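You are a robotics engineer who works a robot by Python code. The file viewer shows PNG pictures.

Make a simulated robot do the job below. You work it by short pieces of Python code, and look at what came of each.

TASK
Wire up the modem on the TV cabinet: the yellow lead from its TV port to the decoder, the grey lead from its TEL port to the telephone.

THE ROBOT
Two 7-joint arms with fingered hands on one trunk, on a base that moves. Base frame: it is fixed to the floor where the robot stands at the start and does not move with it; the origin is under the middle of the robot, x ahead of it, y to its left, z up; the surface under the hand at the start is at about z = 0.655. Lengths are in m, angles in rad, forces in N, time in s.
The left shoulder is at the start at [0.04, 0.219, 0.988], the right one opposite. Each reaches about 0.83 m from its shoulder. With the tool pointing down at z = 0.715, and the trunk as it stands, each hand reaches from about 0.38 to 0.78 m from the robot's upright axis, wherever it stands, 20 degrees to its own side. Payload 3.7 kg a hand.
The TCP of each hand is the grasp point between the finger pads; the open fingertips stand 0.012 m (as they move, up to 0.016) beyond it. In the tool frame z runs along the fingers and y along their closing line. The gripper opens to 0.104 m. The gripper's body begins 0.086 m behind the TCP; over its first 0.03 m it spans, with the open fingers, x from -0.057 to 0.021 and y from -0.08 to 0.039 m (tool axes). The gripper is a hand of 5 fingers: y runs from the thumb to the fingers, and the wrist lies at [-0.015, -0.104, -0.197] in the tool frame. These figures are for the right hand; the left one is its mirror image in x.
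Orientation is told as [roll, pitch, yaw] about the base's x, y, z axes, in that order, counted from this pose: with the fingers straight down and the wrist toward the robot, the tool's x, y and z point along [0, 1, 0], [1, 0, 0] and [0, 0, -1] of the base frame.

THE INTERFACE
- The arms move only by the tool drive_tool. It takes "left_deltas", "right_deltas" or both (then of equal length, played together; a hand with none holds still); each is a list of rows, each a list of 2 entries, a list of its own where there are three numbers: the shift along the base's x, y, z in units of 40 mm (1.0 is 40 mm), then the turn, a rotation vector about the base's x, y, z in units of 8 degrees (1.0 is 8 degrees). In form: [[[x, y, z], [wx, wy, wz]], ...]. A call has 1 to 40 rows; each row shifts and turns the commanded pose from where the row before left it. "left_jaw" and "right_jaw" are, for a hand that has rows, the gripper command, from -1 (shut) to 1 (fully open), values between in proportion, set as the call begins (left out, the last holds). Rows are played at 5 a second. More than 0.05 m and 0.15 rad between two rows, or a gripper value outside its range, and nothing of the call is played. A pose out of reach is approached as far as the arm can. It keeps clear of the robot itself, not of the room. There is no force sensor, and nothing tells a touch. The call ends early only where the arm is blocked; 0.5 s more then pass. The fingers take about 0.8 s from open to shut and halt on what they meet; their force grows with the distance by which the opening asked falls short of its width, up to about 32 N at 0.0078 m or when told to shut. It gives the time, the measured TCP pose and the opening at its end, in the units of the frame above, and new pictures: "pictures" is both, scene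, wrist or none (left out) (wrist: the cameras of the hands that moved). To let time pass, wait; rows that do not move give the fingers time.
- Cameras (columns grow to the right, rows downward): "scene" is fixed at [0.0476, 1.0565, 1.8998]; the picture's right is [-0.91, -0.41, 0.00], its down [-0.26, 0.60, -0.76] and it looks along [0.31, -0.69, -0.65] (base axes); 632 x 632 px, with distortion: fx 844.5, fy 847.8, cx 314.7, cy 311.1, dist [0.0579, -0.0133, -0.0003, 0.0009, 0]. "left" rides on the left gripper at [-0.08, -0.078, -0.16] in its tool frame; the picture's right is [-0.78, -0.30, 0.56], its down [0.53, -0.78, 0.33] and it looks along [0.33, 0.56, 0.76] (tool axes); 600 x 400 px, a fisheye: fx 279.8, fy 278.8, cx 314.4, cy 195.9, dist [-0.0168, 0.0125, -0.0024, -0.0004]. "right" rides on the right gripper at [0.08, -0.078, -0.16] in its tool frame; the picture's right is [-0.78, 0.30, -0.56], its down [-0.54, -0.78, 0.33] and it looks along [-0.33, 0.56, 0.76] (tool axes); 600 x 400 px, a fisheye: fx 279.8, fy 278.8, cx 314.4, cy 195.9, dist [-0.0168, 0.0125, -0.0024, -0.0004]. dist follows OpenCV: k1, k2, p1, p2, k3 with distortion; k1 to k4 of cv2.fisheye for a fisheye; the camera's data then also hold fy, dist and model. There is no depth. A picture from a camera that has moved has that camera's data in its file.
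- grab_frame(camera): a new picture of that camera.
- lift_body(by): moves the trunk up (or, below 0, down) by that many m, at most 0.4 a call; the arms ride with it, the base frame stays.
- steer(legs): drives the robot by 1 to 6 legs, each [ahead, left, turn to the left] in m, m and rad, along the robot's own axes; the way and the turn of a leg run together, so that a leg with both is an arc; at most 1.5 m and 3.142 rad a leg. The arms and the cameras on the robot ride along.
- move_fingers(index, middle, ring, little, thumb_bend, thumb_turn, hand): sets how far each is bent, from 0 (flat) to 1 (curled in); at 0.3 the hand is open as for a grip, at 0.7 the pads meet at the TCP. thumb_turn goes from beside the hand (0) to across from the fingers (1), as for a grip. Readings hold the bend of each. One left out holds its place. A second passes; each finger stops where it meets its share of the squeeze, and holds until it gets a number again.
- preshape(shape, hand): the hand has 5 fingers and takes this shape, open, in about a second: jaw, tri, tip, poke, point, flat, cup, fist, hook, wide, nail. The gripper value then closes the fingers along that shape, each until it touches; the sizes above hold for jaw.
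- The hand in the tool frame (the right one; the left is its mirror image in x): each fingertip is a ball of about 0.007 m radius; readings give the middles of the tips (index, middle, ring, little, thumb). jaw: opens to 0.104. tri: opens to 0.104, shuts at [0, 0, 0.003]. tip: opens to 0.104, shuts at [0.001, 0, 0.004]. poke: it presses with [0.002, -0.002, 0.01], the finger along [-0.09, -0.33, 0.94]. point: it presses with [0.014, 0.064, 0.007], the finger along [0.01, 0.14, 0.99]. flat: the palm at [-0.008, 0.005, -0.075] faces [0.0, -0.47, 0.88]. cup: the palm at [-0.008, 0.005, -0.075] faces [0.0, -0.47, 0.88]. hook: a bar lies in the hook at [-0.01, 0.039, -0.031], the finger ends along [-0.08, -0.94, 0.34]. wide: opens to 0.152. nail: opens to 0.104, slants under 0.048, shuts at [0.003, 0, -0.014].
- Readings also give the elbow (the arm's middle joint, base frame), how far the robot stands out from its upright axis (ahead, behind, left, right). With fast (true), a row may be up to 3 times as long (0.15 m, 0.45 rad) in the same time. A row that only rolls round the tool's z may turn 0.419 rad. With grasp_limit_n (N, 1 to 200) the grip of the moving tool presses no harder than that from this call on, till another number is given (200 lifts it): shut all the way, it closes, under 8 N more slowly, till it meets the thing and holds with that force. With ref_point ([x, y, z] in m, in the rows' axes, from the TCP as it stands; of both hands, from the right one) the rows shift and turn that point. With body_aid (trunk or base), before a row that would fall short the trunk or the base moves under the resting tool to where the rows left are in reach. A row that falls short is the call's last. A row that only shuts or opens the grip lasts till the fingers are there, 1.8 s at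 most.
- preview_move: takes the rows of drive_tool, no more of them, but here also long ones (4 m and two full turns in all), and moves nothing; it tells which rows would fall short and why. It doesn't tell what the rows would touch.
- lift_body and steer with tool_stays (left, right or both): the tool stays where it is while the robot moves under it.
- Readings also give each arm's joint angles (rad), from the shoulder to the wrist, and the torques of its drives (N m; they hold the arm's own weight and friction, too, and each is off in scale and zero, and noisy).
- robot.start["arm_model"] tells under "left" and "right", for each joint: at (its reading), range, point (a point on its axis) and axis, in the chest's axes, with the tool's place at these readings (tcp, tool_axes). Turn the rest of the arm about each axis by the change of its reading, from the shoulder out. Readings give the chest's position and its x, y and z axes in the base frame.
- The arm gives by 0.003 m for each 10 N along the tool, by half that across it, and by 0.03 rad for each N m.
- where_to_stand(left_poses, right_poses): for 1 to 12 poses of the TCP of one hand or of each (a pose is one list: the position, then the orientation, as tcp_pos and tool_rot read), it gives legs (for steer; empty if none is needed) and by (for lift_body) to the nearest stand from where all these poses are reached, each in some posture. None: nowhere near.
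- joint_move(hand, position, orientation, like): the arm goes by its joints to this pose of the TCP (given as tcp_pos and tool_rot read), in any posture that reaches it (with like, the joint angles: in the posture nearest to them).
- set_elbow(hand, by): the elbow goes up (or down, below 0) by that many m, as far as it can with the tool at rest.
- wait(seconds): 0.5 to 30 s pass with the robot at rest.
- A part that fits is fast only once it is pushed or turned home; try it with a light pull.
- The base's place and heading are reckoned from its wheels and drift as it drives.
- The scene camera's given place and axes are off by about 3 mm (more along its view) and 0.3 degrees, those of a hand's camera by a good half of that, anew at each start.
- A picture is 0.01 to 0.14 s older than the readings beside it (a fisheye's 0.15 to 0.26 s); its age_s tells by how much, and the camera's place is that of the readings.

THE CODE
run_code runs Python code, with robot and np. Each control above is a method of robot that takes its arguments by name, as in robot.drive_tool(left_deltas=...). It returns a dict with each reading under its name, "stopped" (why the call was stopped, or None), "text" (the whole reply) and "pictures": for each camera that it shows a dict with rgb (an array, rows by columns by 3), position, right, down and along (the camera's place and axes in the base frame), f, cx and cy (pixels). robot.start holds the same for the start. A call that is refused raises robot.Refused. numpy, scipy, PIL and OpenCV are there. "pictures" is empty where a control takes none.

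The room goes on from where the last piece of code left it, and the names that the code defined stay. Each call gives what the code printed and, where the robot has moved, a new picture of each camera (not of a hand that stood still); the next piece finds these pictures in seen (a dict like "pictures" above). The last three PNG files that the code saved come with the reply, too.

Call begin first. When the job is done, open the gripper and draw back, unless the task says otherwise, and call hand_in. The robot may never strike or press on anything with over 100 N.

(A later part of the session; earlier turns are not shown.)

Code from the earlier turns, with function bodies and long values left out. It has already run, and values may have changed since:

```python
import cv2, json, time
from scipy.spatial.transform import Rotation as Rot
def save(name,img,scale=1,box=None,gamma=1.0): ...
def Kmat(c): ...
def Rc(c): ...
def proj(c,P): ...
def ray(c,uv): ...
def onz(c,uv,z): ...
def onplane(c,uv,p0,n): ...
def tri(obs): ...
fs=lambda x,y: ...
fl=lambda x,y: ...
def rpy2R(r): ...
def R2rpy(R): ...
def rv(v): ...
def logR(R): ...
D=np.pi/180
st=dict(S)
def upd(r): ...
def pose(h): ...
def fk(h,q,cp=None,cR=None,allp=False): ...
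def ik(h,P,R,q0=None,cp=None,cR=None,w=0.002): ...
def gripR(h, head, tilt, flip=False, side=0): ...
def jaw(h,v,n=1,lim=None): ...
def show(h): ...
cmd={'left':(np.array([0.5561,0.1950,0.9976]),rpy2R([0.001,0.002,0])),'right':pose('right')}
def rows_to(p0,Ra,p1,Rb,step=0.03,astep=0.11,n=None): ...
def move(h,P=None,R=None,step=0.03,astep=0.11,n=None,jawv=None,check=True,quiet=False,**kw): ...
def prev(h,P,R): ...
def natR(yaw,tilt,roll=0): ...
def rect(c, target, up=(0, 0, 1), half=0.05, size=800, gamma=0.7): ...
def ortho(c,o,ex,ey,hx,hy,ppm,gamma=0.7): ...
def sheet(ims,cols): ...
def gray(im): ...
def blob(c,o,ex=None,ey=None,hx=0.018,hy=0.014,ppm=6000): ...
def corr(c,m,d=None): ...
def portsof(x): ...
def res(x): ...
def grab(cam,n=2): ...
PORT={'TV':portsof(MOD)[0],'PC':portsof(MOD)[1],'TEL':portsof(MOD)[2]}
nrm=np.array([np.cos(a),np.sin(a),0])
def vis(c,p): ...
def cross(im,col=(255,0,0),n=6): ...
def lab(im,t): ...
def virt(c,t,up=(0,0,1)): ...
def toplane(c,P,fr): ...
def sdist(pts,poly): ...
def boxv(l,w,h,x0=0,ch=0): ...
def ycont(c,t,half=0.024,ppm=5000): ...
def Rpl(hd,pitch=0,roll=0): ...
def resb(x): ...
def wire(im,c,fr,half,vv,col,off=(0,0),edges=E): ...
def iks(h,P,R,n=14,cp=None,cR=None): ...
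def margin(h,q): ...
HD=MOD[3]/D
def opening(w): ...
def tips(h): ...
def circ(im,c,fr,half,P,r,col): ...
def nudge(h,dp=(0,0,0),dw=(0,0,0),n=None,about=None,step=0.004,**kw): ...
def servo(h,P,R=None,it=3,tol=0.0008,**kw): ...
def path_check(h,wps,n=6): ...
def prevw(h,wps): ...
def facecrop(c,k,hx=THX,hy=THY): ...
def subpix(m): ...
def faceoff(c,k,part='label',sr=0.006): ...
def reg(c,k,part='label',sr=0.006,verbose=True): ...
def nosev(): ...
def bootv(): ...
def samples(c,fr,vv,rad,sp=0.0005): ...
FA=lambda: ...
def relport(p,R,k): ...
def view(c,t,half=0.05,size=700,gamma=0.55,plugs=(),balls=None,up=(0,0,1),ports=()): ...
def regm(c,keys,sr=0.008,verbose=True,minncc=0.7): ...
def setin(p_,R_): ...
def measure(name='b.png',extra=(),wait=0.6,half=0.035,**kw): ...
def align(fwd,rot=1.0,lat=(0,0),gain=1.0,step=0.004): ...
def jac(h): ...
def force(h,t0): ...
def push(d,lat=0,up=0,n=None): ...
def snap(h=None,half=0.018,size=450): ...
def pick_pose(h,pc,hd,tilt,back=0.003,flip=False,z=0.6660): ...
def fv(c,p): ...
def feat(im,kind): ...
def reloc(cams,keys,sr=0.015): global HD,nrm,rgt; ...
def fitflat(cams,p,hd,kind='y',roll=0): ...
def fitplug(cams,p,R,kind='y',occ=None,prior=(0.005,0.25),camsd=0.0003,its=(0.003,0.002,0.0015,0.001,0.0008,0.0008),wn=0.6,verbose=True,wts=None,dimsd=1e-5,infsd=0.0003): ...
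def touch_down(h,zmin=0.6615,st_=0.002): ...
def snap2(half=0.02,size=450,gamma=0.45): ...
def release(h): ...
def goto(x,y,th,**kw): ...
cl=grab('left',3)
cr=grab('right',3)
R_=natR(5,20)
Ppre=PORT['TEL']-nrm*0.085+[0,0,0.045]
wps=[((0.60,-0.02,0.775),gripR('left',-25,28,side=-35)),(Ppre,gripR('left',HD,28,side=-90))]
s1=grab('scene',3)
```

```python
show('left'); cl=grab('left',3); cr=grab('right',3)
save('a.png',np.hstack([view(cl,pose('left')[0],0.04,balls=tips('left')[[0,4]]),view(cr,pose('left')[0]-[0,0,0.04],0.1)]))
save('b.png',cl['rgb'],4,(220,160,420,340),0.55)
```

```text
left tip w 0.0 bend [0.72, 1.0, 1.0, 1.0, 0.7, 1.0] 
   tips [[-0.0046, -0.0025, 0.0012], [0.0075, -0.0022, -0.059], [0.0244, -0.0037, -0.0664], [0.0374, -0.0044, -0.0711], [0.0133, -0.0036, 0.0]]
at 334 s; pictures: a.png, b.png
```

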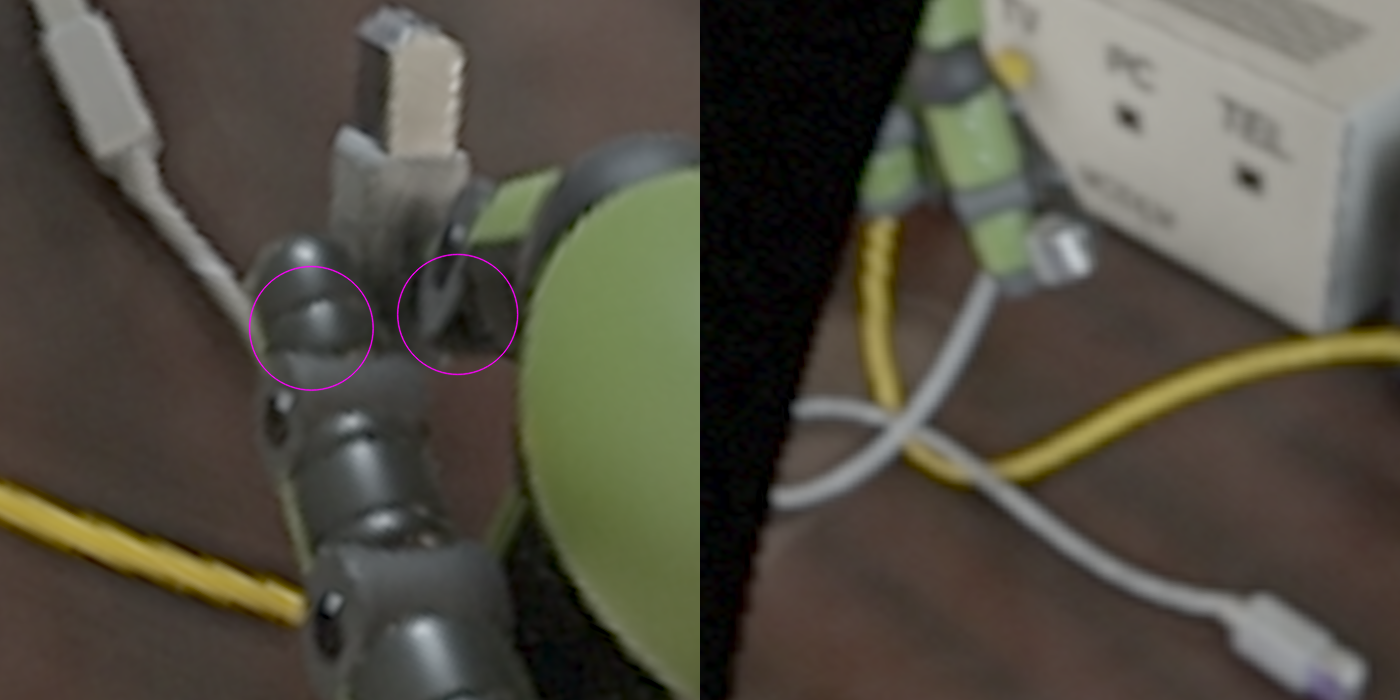

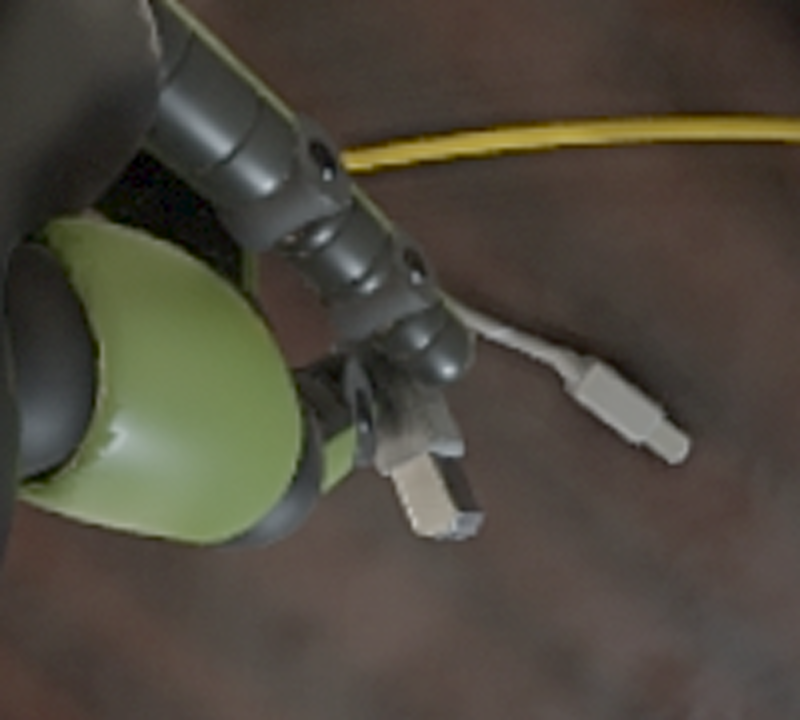

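```python
move('left',(0.575,-0.06,0.735),gripR('left',-28,22,side=-10),step=0.008,astep=0.05)
move('left',(0.555,-0.09,0.695),gripR('left',-28,18,side=0),step=0.008,astep=0.05)
upd(robot.wait(seconds=0.6)); show('left'); cl=grab('left',3); cr=grab('right',3); s1=grab('scene',3)
save('a.png',np.hstack([view(cl,pose('left')[0],0.05,balls=tips('left')[[0,4]]),view(cr,pose('left')[0],0.08)]))
save('b.png',s1['rgb'],4,(160,260,400,480),0.6)
```

```text
left at [ 0.5729 -0.0567  0.7351] err mm [-2.1  3.3  0.1] deg [ 0.28  0.1  -0.22] q [ 1.26  0.21 -1.31  1.53  0.66 -1.85  2.41] elb [0.3668, 0.197, 0.8852]
left at [ 0.5533 -0.0864  0.6949] err mm [-1.7  3.6 -0.1] deg [-0.26 -0.11 -0.23] q [ 1.21  0.04 -1.46  1.4   0.55 -1.91  2.44] elb [0.3624, 0.144, 0.8752]
left tip w 0.0 bend [0.72, 1.0, 1.0, 1.0, 0.7, 1.0] 
   tips [[-0.0046, -0.0025, 0.0012], [0.0075, -0.0022, -0.059], [0.0244, -0.0037, -0.0664], [0.0374, -0.0044, -0.0711], [0.0133, -0.0036, 0.0]]
at 339 s; pictures: scene, left, a.png, b.png
```

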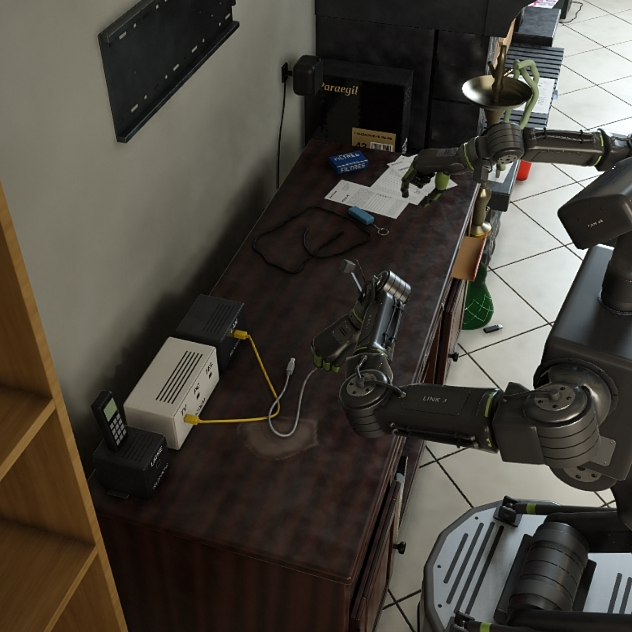

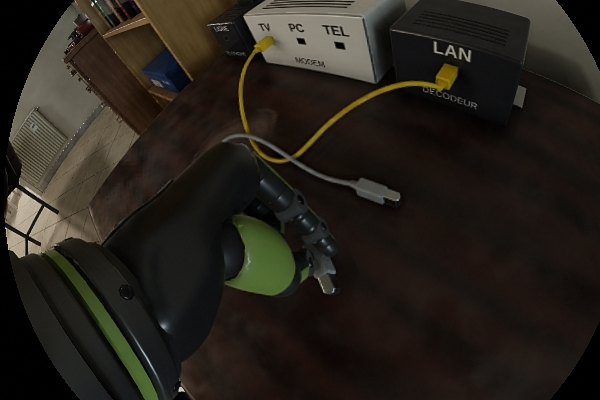

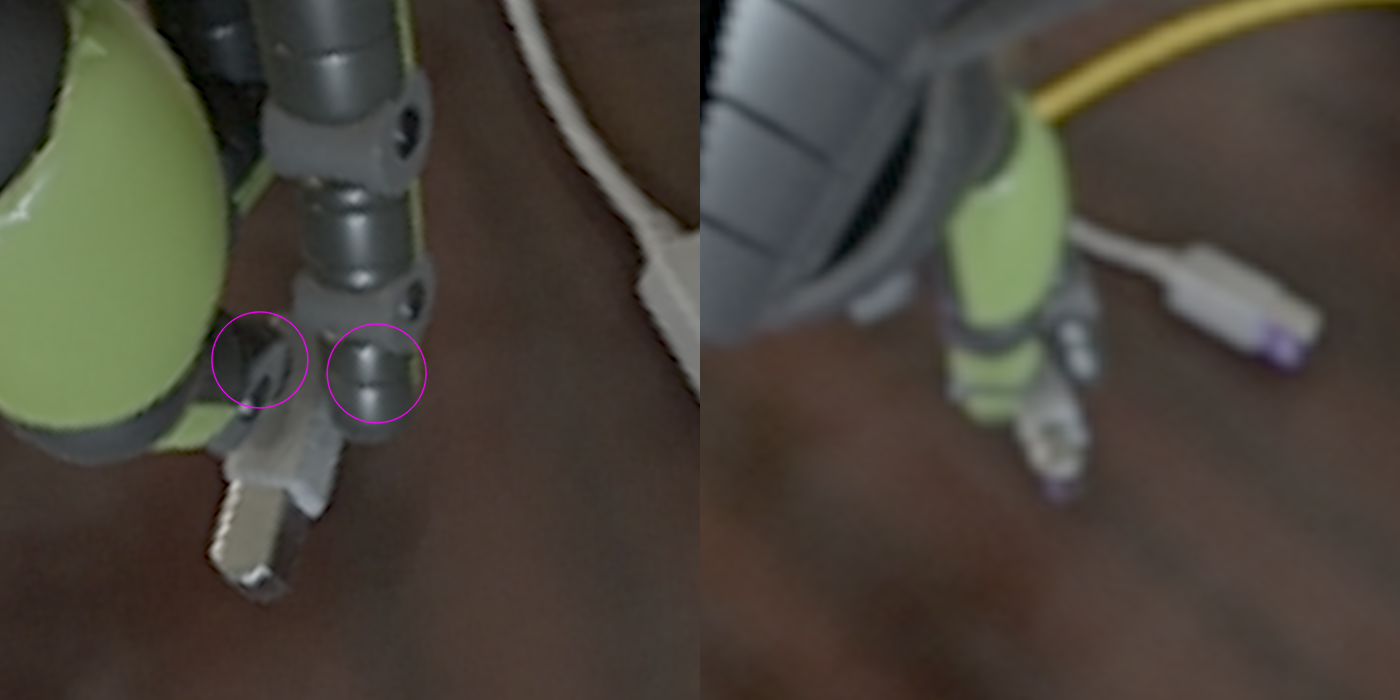

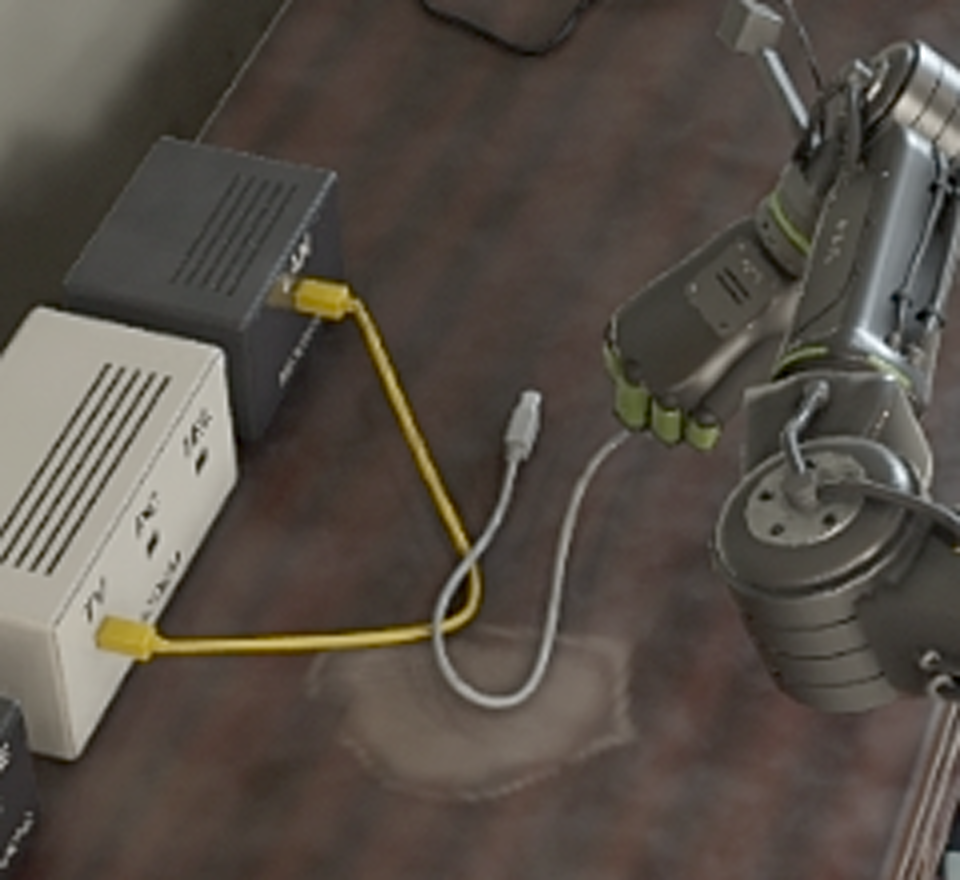

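```python
move('left',(0.555,-0.09,0.677),step=0.004); touch_down('left',zmin=0.669)
jaw('left',opening(0.032),6); upd(robot.wait(seconds=0.6)); show('left')
nudge('left',(0,0,0.035),step=0.006)
move('left',(0.58,0.10,0.80),natR(-10,25))
R_=natR(20,20)
try:
    prevw('right',[((0.58,-0.20,0.80),R_)])
except Exception as e: print(e)
move('right',(0.58,-0.20,0.80),R_)
upd(robot.wait(seconds=0.6)); cl=grab('left',3); cr=grab('right',3)
reloc([cl,cr],['TV:label','PC','TEL','LAN:label','LIG'])
def top(c,o=(0.56,0.0,0.66),hx=0.24,hy=0.2,ppm=1500): 
    im=ortho(c,o,(0,-1,0),(-1,0,0),hx,hy,ppm,0.6)
    for x in np.arange(0.3,0.85,0.05):
        for y in np.arange(-0.5,0.5,0.05):
            u,v=int((o[1]-y+hx)*ppm),int((o[0]-x+hy)*ppm); cv2.circle(im,(u,v),1,(0,255,255),-1)
            if abs(round(x*10)-x*10)<.01 and abs(round(y*10)-y*10)<.01: cv2.putText(im,'%.1f,%.1f'%(x,y),(u+2,v-2),0,0.35,(0,255,255),1)
    return im
save('a.png',np.hstack([top(cl),top(cr)]))
```

```text
left at [ 0.5535 -0.0868  0.6766] err mm [-1.5  3.2 -0.4] deg [ 0.06  0.11 -0.18] q [ 1.18  0.03 -1.47  1.36  0.53 -1.88  2.45] elb [0.3575, 0.1409, 0.8655]
  cmd 0.6750 z 0.6744 F [ 1.  -0.8 -0.8]
  cmd 0.6730 z 0.6732 F [ 1.2 -1.  -1.1]
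  cmd 0.6710 z 0.6711 F [ 0.8 -0.4 -0.4]
  cmd 0.6690 z 0.6686 F [ 0.5 -0.4 -0.5]
left tip w 0.0341 bend [0.57, 0.93, 0.95, 0.96, 0.57, 1.0] 
   tips [[0.0002, 0.0231, 0.0039], [0.0081, -0.0045, -0.0472], [0.0251, -0.0075, -0.0557], [0.0362, -0.0081, -0.0617], [-0.0002, -0.0249, 0.0028]]
left at [0.579 0.103 0.799] err mm [-1.  3. -1.] deg [ 0.16 -0.3  -0.04] q [ 1.55  0.97 -1.74  2.08  0.37 -0.99  1.43] elb [0.2739, 0.4059, 0.9793]
7 every row is in reach
right fingertips at the last pose, as now bent (base frame): [[0.599, -0.193, 0.804], [0.564, -0.215, 0.843], [0.563, -0.232, 0.849], [0.564, -0.245, 0.856], [0.562, -0.206, 0.79]]
right at [ 0.579  -0.2001  0.7992] err mm [-1.  -0.1 -0.8] deg [ 0.03  0.08 -0.39] q [-1.13  2.44  0.87  1.91  0.55 -0.56  1.56] elb [0.2657, -0.4763, 1.0826]
reloc 7 [ 2.58 -5.58] -0.05 rms px 0.47 [('l', 'PC'), ('l', 'TEL'), ('l', 'LAN'), ('r', 'TV'), ('r', 'PC'), ('r', 'TEL'), ('r', 'LAN')]
reloc 7 [0.12 0.03] -0.02 rms px 0.45 [('l', 'PC'), ('l', 'TEL'), ('l', 'LAN'), ('r', 'TV'), ('r', 'PC'), ('r', 'TEL'), ('r', 'LAN')]
at 352 s; pictures: scene, right, left, a.png
```

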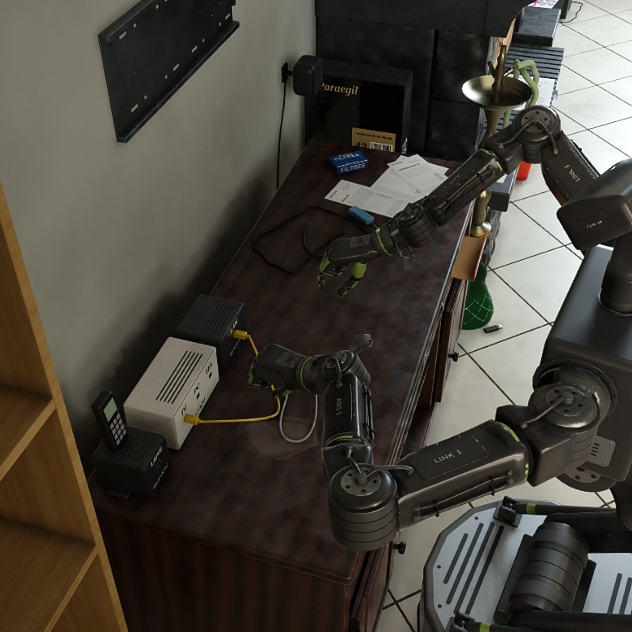

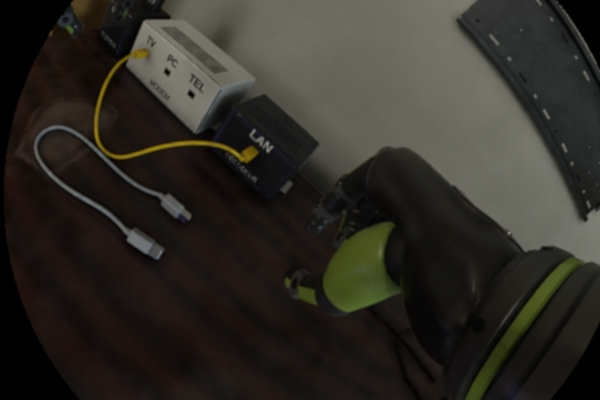

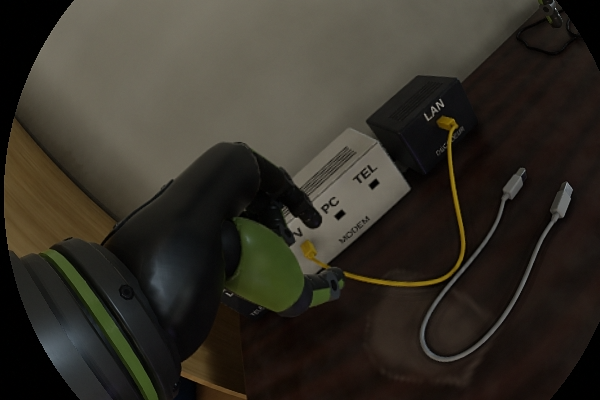

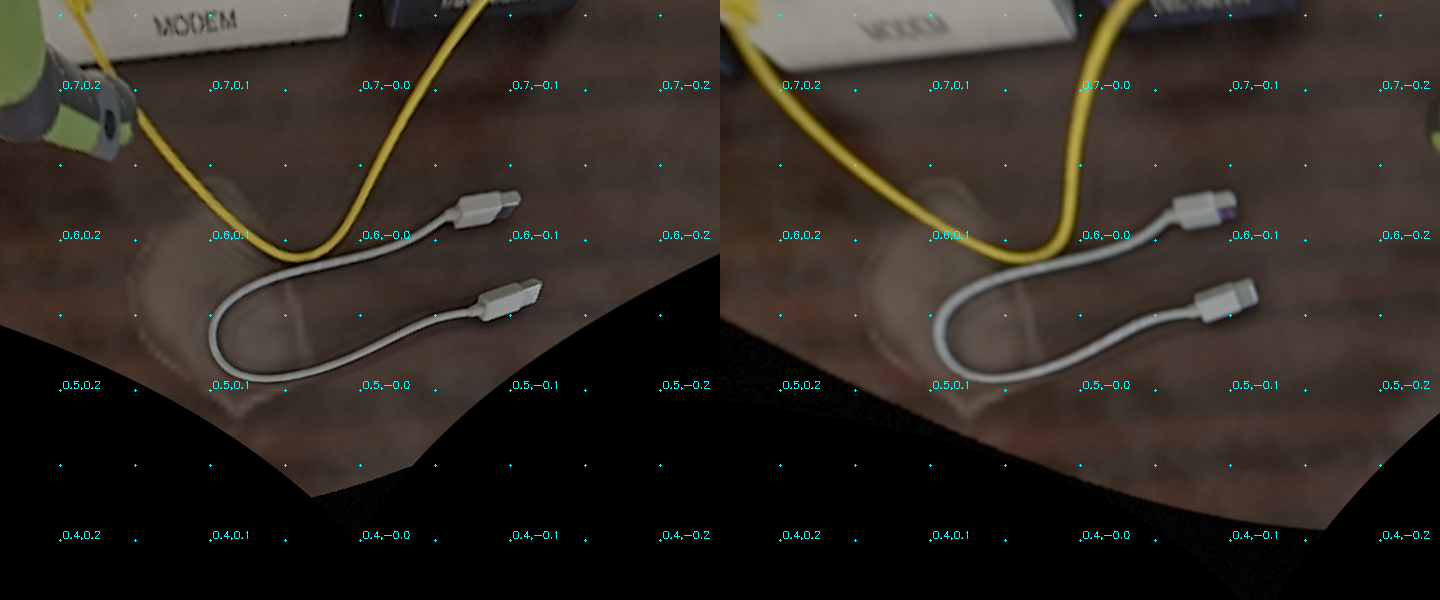

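```python
res_={}
for roll in [0,90]:
    p,hd,R=fitflat([cl,cr],(0.558,-0.092,0.66),-73,kind='g',roll=roll); res_[roll]=(p,hd,R); print(roll,p,hd)
gB,hB,RB_=fitflat([cl,cr],(0.62,-0.077,0.66),-82,kind='g'); print(gB,hB)
save('a.png',np.vstack([np.hstack([view(c,res_[0][0],0.03,500,0.6,plugs=pl) for pl in ([],[(res_[0][0],res_[0][2])],[(res_[90][0],res_[90][2])])]) for c in (cl,cr)]))
QS=[[-0.76,1.7,1.098,2.1,1.28,-0.95,0.64],[-0.2,1.58,0.5,2.1,1.25,-1.0,0.65],[0.35,1.45,-0.05,2.1,1.2,-1.1,0.65],[0.8,1.2,-0.5,2.05,1.0,-1.2,0.62],[0.9,0.85,-0.7,1.95,0.8,-1.25,0.6]]
for q in QS:
    P,R,pts=fk('right',q,allp=True); print(P,np.round(R2rpy(R),2),pts[3])
```

```text
fit n [86, 28, 95, 57] sd [0.77 0.78 0.2 ] [0.2 0.2 0.4] offs [-0.8  0.8  0.7  0.3] infl [0.97 0.52]
0 [ 0.5581 -0.0932  0.6607] -71.33649552055876
  fit n [89, 43, 96, 61] sd [0.77 0.78 0.2 ] [0.2 0.2 0.4] offs [-0.9  0.8  0.8  0.5] infl [0.65 0.35]
90 [ 0.5584 -0.0929  0.6597] -71.28617903624152
  fit n [88, 47, 95, 52] sd [0.85 0.76 0.2 ] [0.2 0.2 0.4] offs [ 0.6 -0.  -0.3 -0.6] infl [-0.17  0.09]
[ 0.6191 -0.078   0.6607] -80.17587914066074
[ 0.4799 -0.4089  0.9474] [-0.   -0.36  0.09] [ 0.072  -0.5847  1.0225]
[ 0.4607 -0.4537  0.9147] [ 0.05 -0.3  -0.05] [ 0.0446 -0.5881  0.9952]
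[ 0.4595 -0.4472  0.8844] [ 0.1  -0.24 -0.08] [ 0.0572 -0.5865  0.9565]
[ 0.5077 -0.3988  0.8659] [ 0.04 -0.27  0.01] [ 0.1272 -0.5676  0.9128]
[ 0.5552 -0.2872  0.8166] [ 0.04 -0.24  0.16] [ 0.2104 -0.5096  0.8623]
at 352 s; pictures: a.png
```

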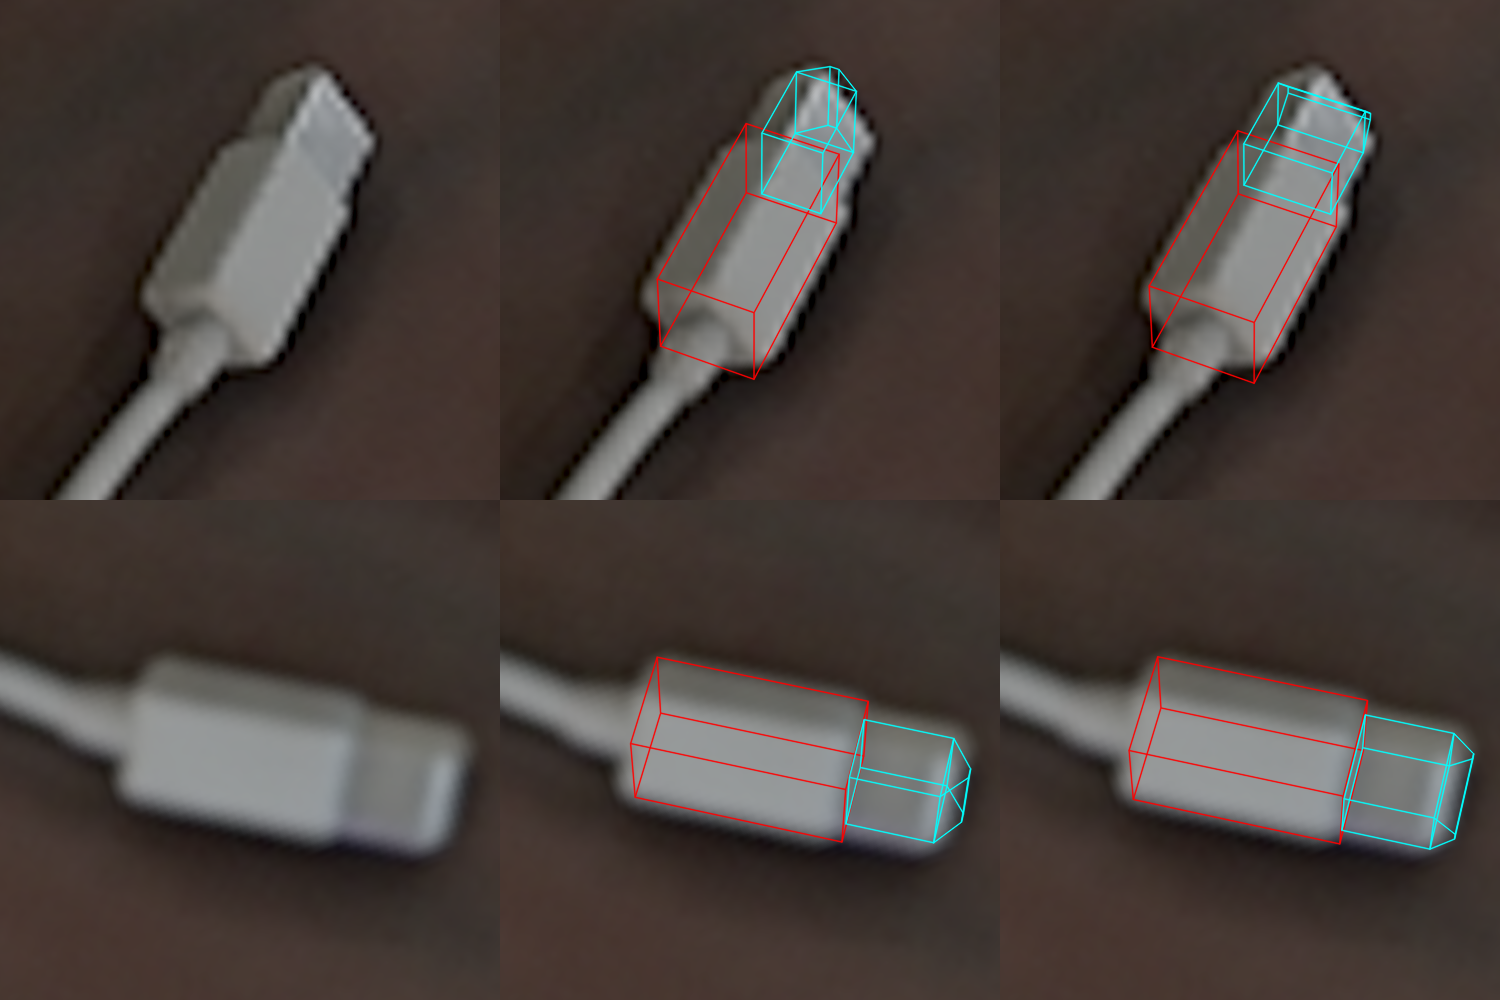

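```python
move('right',(0.48,-0.41,0.94),natR(5,20))
for q in QS:
    P,R=fk('right',q)
    r=upd(robot.joint_move(hand='right',position=[float(v) for v in P],orientation=[float(v) for v in R2rpy(R)],like=q)); print(st['right_joint angles'],st['right_elbow'])
    if np.abs(np.array(st['right_joint angles'])-q).max()>0.6: print('not followed'); break
upd(robot.wait(seconds=0.6)); cmd['right']=pose('right')
pA,RA=fitplug([cl,cr],(0.5584,-0.093,0.663),Rpl(-71.3*D,0,-55*D),kind='g',camsd=0.001,prior=(np.array([0.004,0.004,0.002]),0.2)); print(pA,Rot.from_matrix(RA).as_euler('xyz')/D)
save('a.png',np.hstack([view(c,pA,0.03,600,0.6,plugs=[(pA,RA)]) for c in (cl,cr)]))
```

```text
right at [ 0.4801 -0.41    0.9392] err mm [ 0.1  0.  -0.8] deg [ 0.05  0.07 -0.22] q [-0.07  1.9   0.24  2.11  1.33 -0.68  0.75] elb [0.0547, -0.5719, 1.0899]
[-0.586, 1.709, 0.93, 2.107, 1.3, -0.939, 0.646] [0.0662, -0.5846, 1.0276]
[-0.546, 1.571, 0.843, 2.11, 1.23, -1.0, 0.663] [0.0408, -0.585, 0.994]
[-1.138, 1.604, 1.485, 2.077, 1.319, -1.08, 0.667] [0.0574, -0.5905, 0.9639]
not followed
  fit n [87, 46, 95, 61] sd [0.9  0.76 1.26] [1.2 2.5 0.5] offs [ 0.1  0.1  0.1 -0.2] infl [-0.03  0.29]
[ 0.5574 -0.0922  0.662 ] [-33.2345  -1.1034 -71.7039]
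at 361 s; pictures: scene, right, a.png
```

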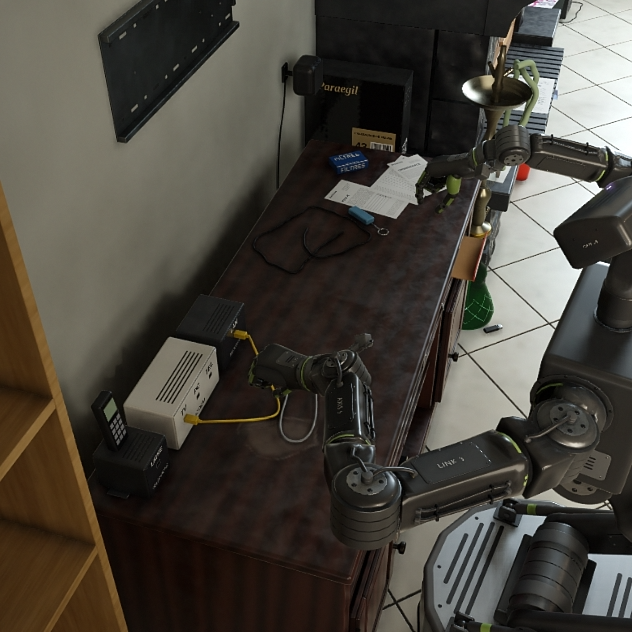

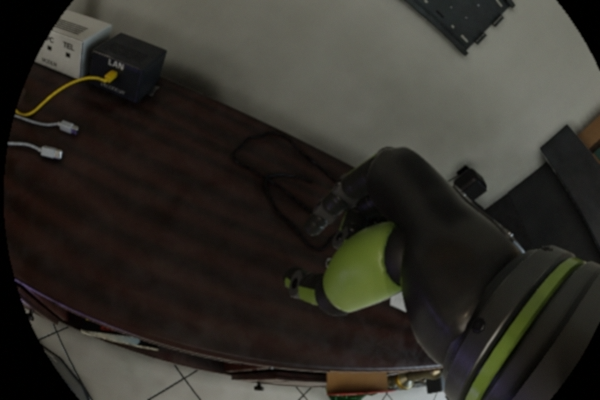

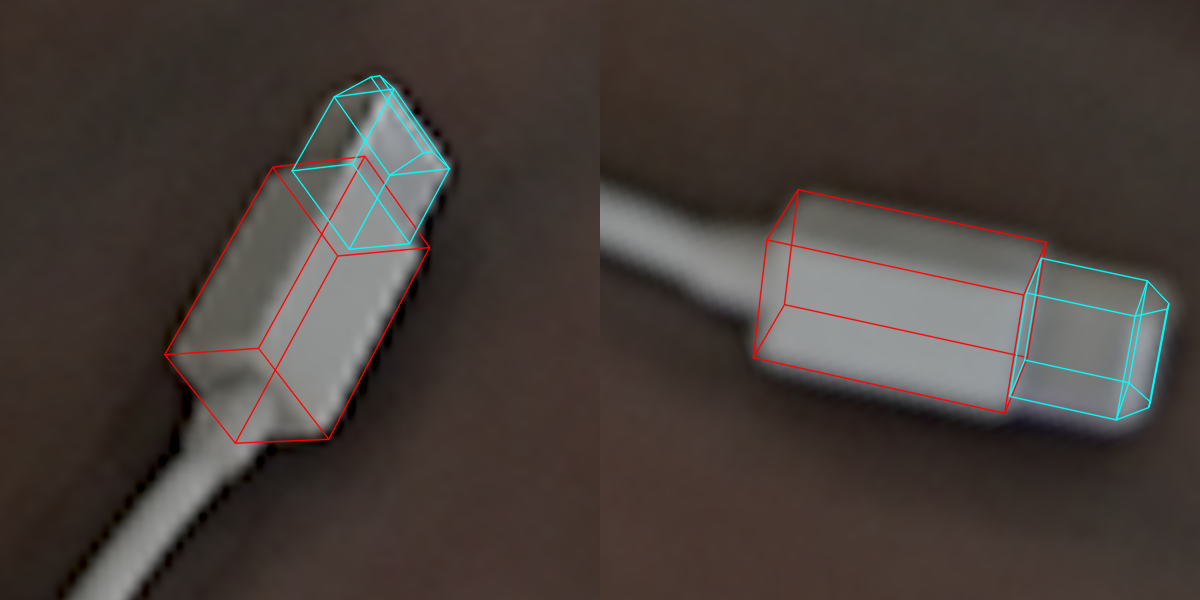

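```python
q=[0.75,0.75,-0.5,1.95,0.75,-1.25,0.55]; P,R,pts=fk('right',q,allp=True); print(P,pts[3])
q0=np.array(st['right_joint angles'])
for s_ in np.linspace(0,1,6): print(np.round(fk('right',q0+(np.array(q)-q0)*s_)[0],3))
P=P+[0,0,0.03]
r=upd(robot.joint_move(hand='right',position=[float(v) for v in P],orientation=[float(v) for v in R2rpy(R)],like=q)); print(r['text'][:200],st['right_joint angles'],st['right_elbow'])
upd(robot.wait(seconds=0.6)); cmd['right']=pose('right')
```

```text
[ 0.5595 -0.2807  0.7839] [ 0.2041 -0.4896  0.7893]
[ 0.455 -0.447  0.888]
[ 0.432 -0.524  0.86 ]
[ 0.427 -0.544  0.808]
[ 0.458 -0.5    0.762]
[ 0.513 -0.404  0.752]
[ 0.559 -0.281  0.784]
time_s: 365.3
left_tcp_pos: [0.5787, 0.1029, 0.7988]
left_tool_rot: [0.003, -0.438, -0.173]
left_width: 0.0343
left_shape: tip
left_bend: [0.57, 0.93, 0.95, 0.96, 0.57, 1.0]
left_fingertips: [[0.0002, [-1.152, 2.128, 1.107, 1.963, 0.958, -0.686, 1.171] [0.196, -0.5393, 1.0198]
at 366 s; pictures: scene, right
```

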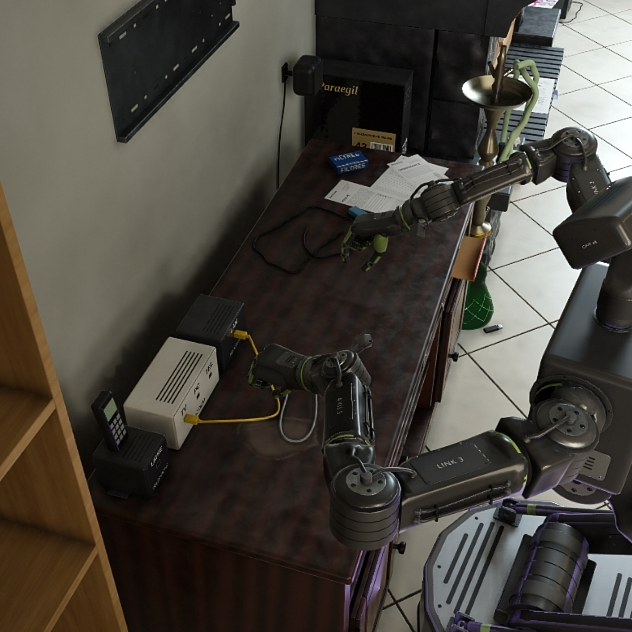

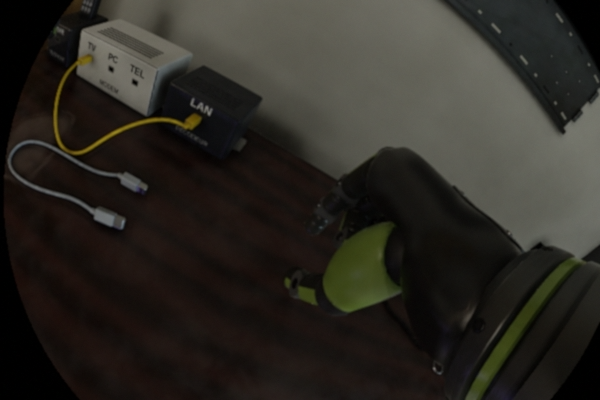

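```python
move('right',(0.48,-0.41,0.94),natR(5,20))
if st['right_joint angles'][0]<-0.3:
    upd(robot.set_elbow(hand='right',by=0.07)); print(st['right_joint angles'],st['right_elbow'])
move('right',(0.38,-0.56,0.92),natR(-20,20))
move('right',(0.34,-0.62,0.86),natR(-30,20))
```

```text
right at [ 0.4811 -0.4094  0.9399] err mm [ 1.1  0.6 -0.1] deg [-0.19 -0.3   0.54] q [-0.47  1.75  0.83  2.07  1.36 -0.93  0.62] elb [0.0702, -0.5829, 1.0182]
[-0.051, 1.941, 0.278, 2.07, 1.442, -0.7, 0.674] [0.0533, -0.565, 1.08]
right at [ 0.3788 -0.562   0.92  ] err mm [-1.2 -2.   0. ] deg [-0.02 -0.05  0.46] q [ 0.81  2.12 -0.72  2.17  1.29 -0.67  0.84] elb [-0.0737, -0.5438, 1.0877]
right at [ 0.3404 -0.6202  0.8621] err mm [ 0.4 -0.2  2.1] deg [-0.45 -0.14  0.49] q [ 0.92  2.16 -1.08  2.18  0.92 -0.59  1.12] elb [-0.0967, -0.5364, 1.0822]
at 373 s; pictures: scene, right
```

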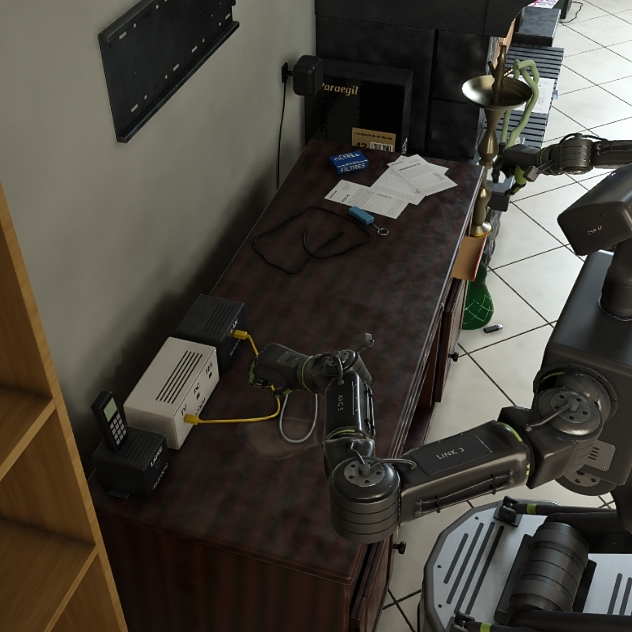

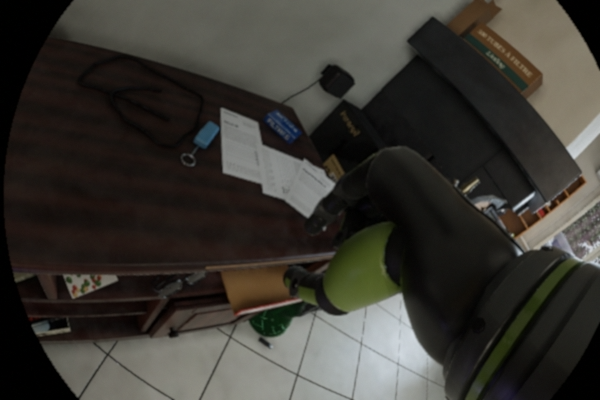

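```python
upd(robot.set_elbow(hand='right',by=-0.10)); print(st['right_joint angles'],st['right_elbow'])
move('right',(0.45,-0.52,0.86),natR(-10,20))
move('right',(0.53,-0.40,0.85),natR(5,20))
```

```text
[1.567, 2.049, -1.431, 2.182, 0.99, -0.892, 0.803] [-0.103, -0.5561, 0.9778]
right at [ 0.4501 -0.5206  0.8607] err mm [ 0.1 -0.6  0.7] deg [-0.2   0.1   0.41] q [ 1.46  1.7  -1.35  2.1   1.04 -0.82  0.73] elb [0.0027, -0.5849, 0.9844]
right at [ 0.5314 -0.4016  0.8512] err mm [ 1.4 -1.6  1.2] deg [-0.18  0.22  0.38] q [ 1.42  1.34 -1.34  2.    0.97 -0.82  0.73] elb [0.1182, -0.5769, 0.975]
at 378 s; pictures: scene, right
```

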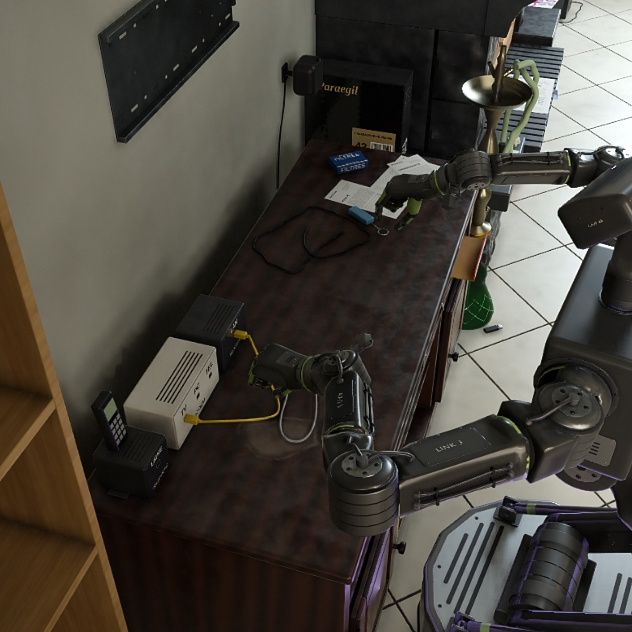

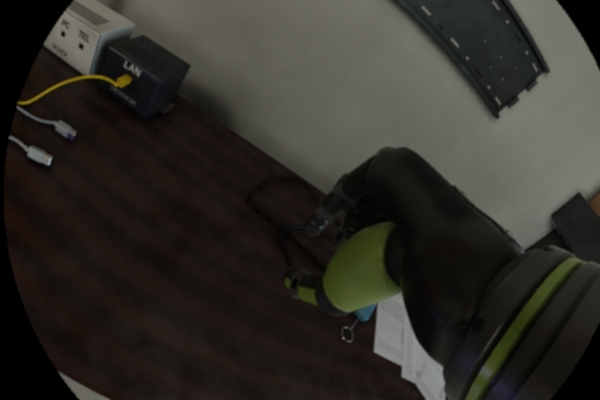

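```python
goto(0.025,-0.18,-9)
jaw('left',-0.9,4)
move('left',(0.585,-0.03,0.75),natR(-20,25))
move('right',(0.60,-0.22,0.74),natR(55,35))
upd(robot.wait(seconds=0.6)); cl=grab('left',3); cr=grab('right',3); show('left')
reloc([cl,cr],['TV:label','PC','TEL','LAN:label','LIG'])
pA,RA=fitplug([cl,cr],pA,Rpl(-71.3*D,0,-45*D),kind='g',camsd=0.001,prior=(np.array([0.006,0.006,0.001]),0.15),its=(0.005,0.003,0.002,0.0015,0.001,0.0008)); print(pA,Rot.from_matrix(RA).as_euler('xyz')/D)
save('a.png',np.hstack([view(c,pA,0.03,700,0.6,plugs=[(pA,RA)]) for c in (cl,cr)]))
```

```text
base [0.0289, -0.1818, -0.157] [0.589, 0.428, 0.537, 0.592] L [0.6035, -0.0864, 0.7985] [0.3356, 0.2446, 1.0024] R [0.5071, -0.5848, 0.8507] [0.0798, -0.7165, 0.9801]
left at [ 0.5861 -0.0296  0.7509] err mm [1.1 0.4 0.9] deg [0.13 0.22 0.03] q [ 1.57  1.16 -1.93  2.1   0.21 -0.73  1.49] elb [0.2875, 0.288, 0.9802]
right at [ 0.5978 -0.2162  0.7383] err mm [-2.2  3.8 -1.7] deg [-0.22  0.27 -0.22] q [ 1.62  0.42 -2.14  1.46  1.2   0.24  0.45] elb [0.311, -0.5633, 0.9902]
left tip w 0.0051 bend [0.67, 0.93, 0.95, 0.96, 0.69, 1.0] 
   tips [[-0.0013, 0.0092, 0.0042], [0.0085, -0.0046, -0.0471], [0.0251, -0.0075, -0.0557], [0.0362, -0.0081, -0.0617], [0.0002, -0.011, 0.0022]]
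reloc 4 [3.73 0.51] -0.1 rms px 0.59 [('l', 'LAN'), ('r', 'PC'), ('r', 'TEL'), ('r', 'LAN')]
reloc 4 [0.28 0.14] -0.07 rms px 0.6 [('l', 'LAN'), ('r', 'PC'), ('r', 'TEL'), ('r', 'LAN')]
  fit n [92, 54, 86, 50] sd [0.86 0.84 0.79] [1.  1.5 0.6] offs [-0.1 -1.5 -1.1  1.5] infl [ 0.08 -0.  ]
[ 0.5587 -0.091   0.6624] [-34.5124   0.4677 -70.9353]
at 389 s; pictures: scene, right, left, a.png
```

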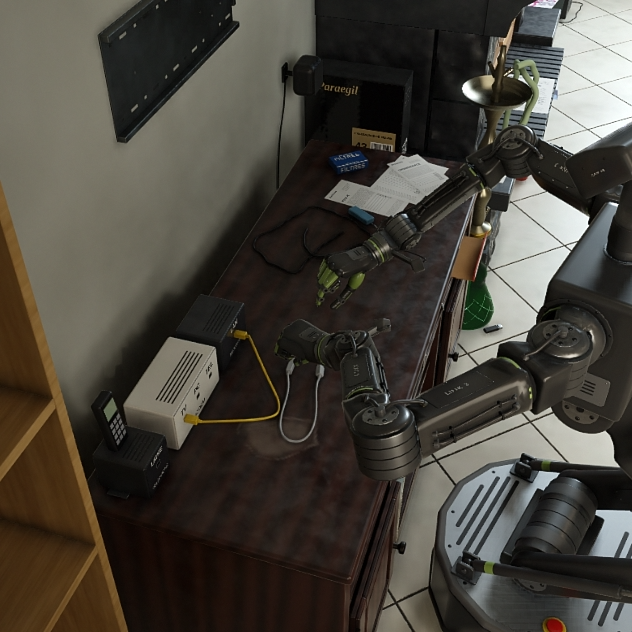

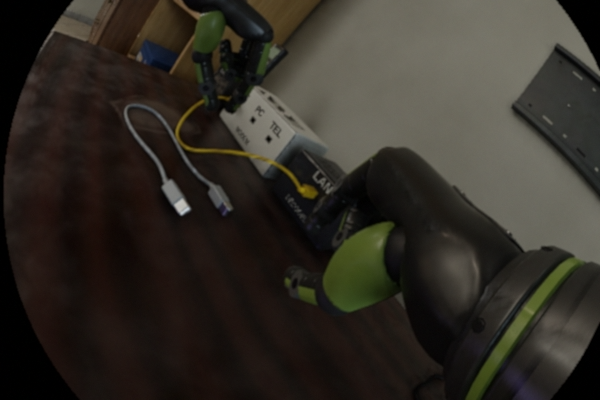

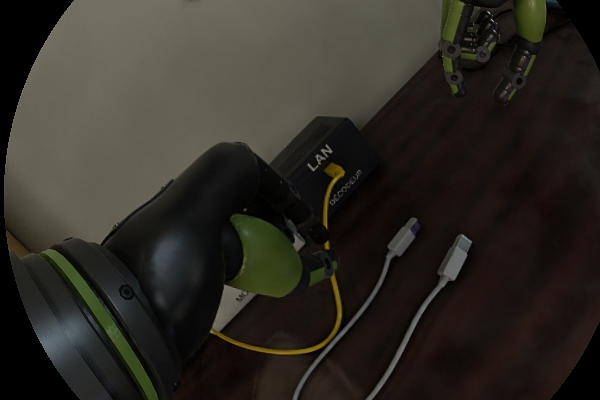

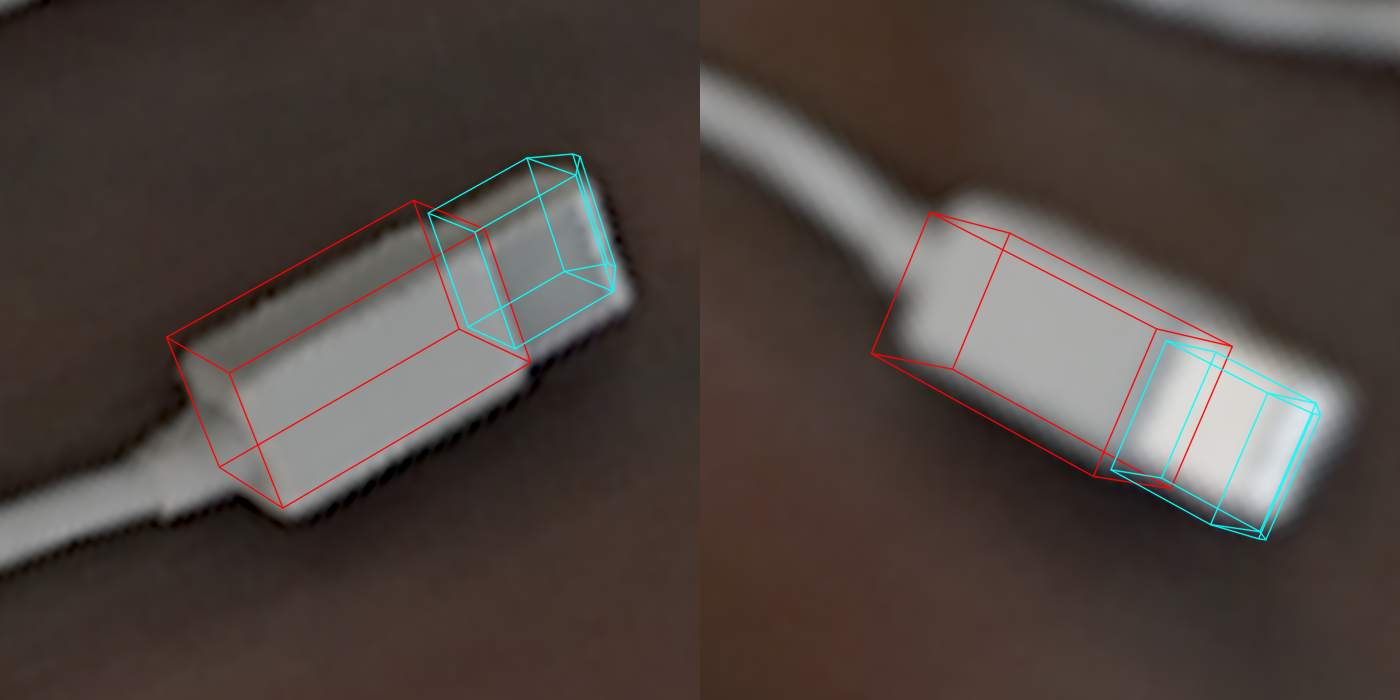

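```python
move('right',(0.57,-0.33,0.83),natR(25,25)); upd(robot.set_elbow(hand='right',by=-0.08)); print(st['right_joint angles'],st['right_elbow'])
move('left',(0.60,-0.12,0.80),natR(-10,25))
goto(0.003,0.05,-5)
jaw('left',opening(0.028),4)
move('left',(0.61,0.03,0.80),natR(0,28))
upd(robot.wait(seconds=0.6)); cl=grab('left',3); cr=grab('right',3)
reloc([cl,cr],['TV:label','PC','TEL','LAN:label','LIG'])
gB,hB,RB_=fitflat([cl],gB+[0.002,0.002,0],hB,kind='g'); print(gB,hB)
save('a.png',np.hstack([view(c,gB,0.04,700,0.6,plugs=[(gB,RB_)]) for c in (cl,cr)]))
Pg,Rg=pick_pose('left',gB,hB,28,back=0.002)
wps=[(Pg+[0,0,0.06],Rg),(Pg,Rg)]; path_check('left',wps,2); prevw('left',wps)
```

```text
right at [ 0.5688 -0.3301  0.8296] err mm [-1.2 -0.1 -0.4] deg [-0.2  -0.07 -0.  ] q [ 1.27  0.76 -1.26  1.93  0.75 -0.83  0.74] elb [0.2316, -0.6458, 0.9173]
[0.969, 0.634, -0.862, 1.927, 0.737, -1.019, 0.476] [0.228, -0.6139, 0.8473]
left at [ 0.599  -0.1215  0.802 ] err mm [-1.  -1.5  2. ] deg [-0.29  0.13  0.  ] q [ 1.62  0.8  -1.82  2.07  0.38 -1.2   1.61] elb [0.3638, 0.2052, 1.0005]
base [-0.001, 0.0483, -0.076] [0.595, 0.426, 0.503, 0.47] L [0.5678, 0.1517, 0.8023] [0.306, 0.4584, 0.9982] R [0.5527, -0.0581, 0.8278] [0.2284, -0.3637, 0.849]
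left at [0.6094 0.0294 0.7985] err mm [-0.6 -0.6 -1.5] deg [ 0.   -0.07  0.23] q [ 1.57  0.34 -1.77  1.71  0.38 -1.38  1.71] elb [0.3696, 0.3261, 0.9824]
reloc 3 [-3.78  0.02] 0.04 rms px 0.07 [('l', 'PC'), ('l', 'TEL'), ('l', 'LAN')]
reloc 3 [-0.29 -0.08] 0.02 rms px 0.04 [('l', 'PC'), ('l', 'TEL'), ('l', 'LAN')]
  fit n [93, 46] sd [1.17 1.02 0.2 ] [0.2 0.2 0.6] offs [-0. -0.] infl [-0.23]
[ 0.6187 -0.0773  0.6607] -80.07951609106765
0.0 [ 1.23  0.25 -1.33  1.51  0.37 -1.31  1.52] [0.36 0.3  0.89] [0.46 0.03 0.92]
0.0 [ 1.19  0.15 -1.28  1.27  0.57 -1.1   1.58] [0.35 0.27 0.87] [0.5  0.01 0.89]
0.0 [ 1.12  0.13 -1.26  1.23  0.51 -1.05  1.57] [0.35 0.26 0.86] [0.5  0.01 0.86]
0.0 [ 1.06  0.11 -1.25  1.18  0.45 -1.    1.56] [0.34 0.26 0.84] [0.5  0.01 0.83]
7 every row is in reach
left fingertips at the last pose, as now bent (base frame): [[0.638, -0.071, 0.662], [0.608, -0.044, 0.703], [0.602, -0.027, 0.703], [0.599, -0.014, 0.703], [0.596, -0.078, 0.663]]
at 400 s; pictures: scene, right, left, a.png
```

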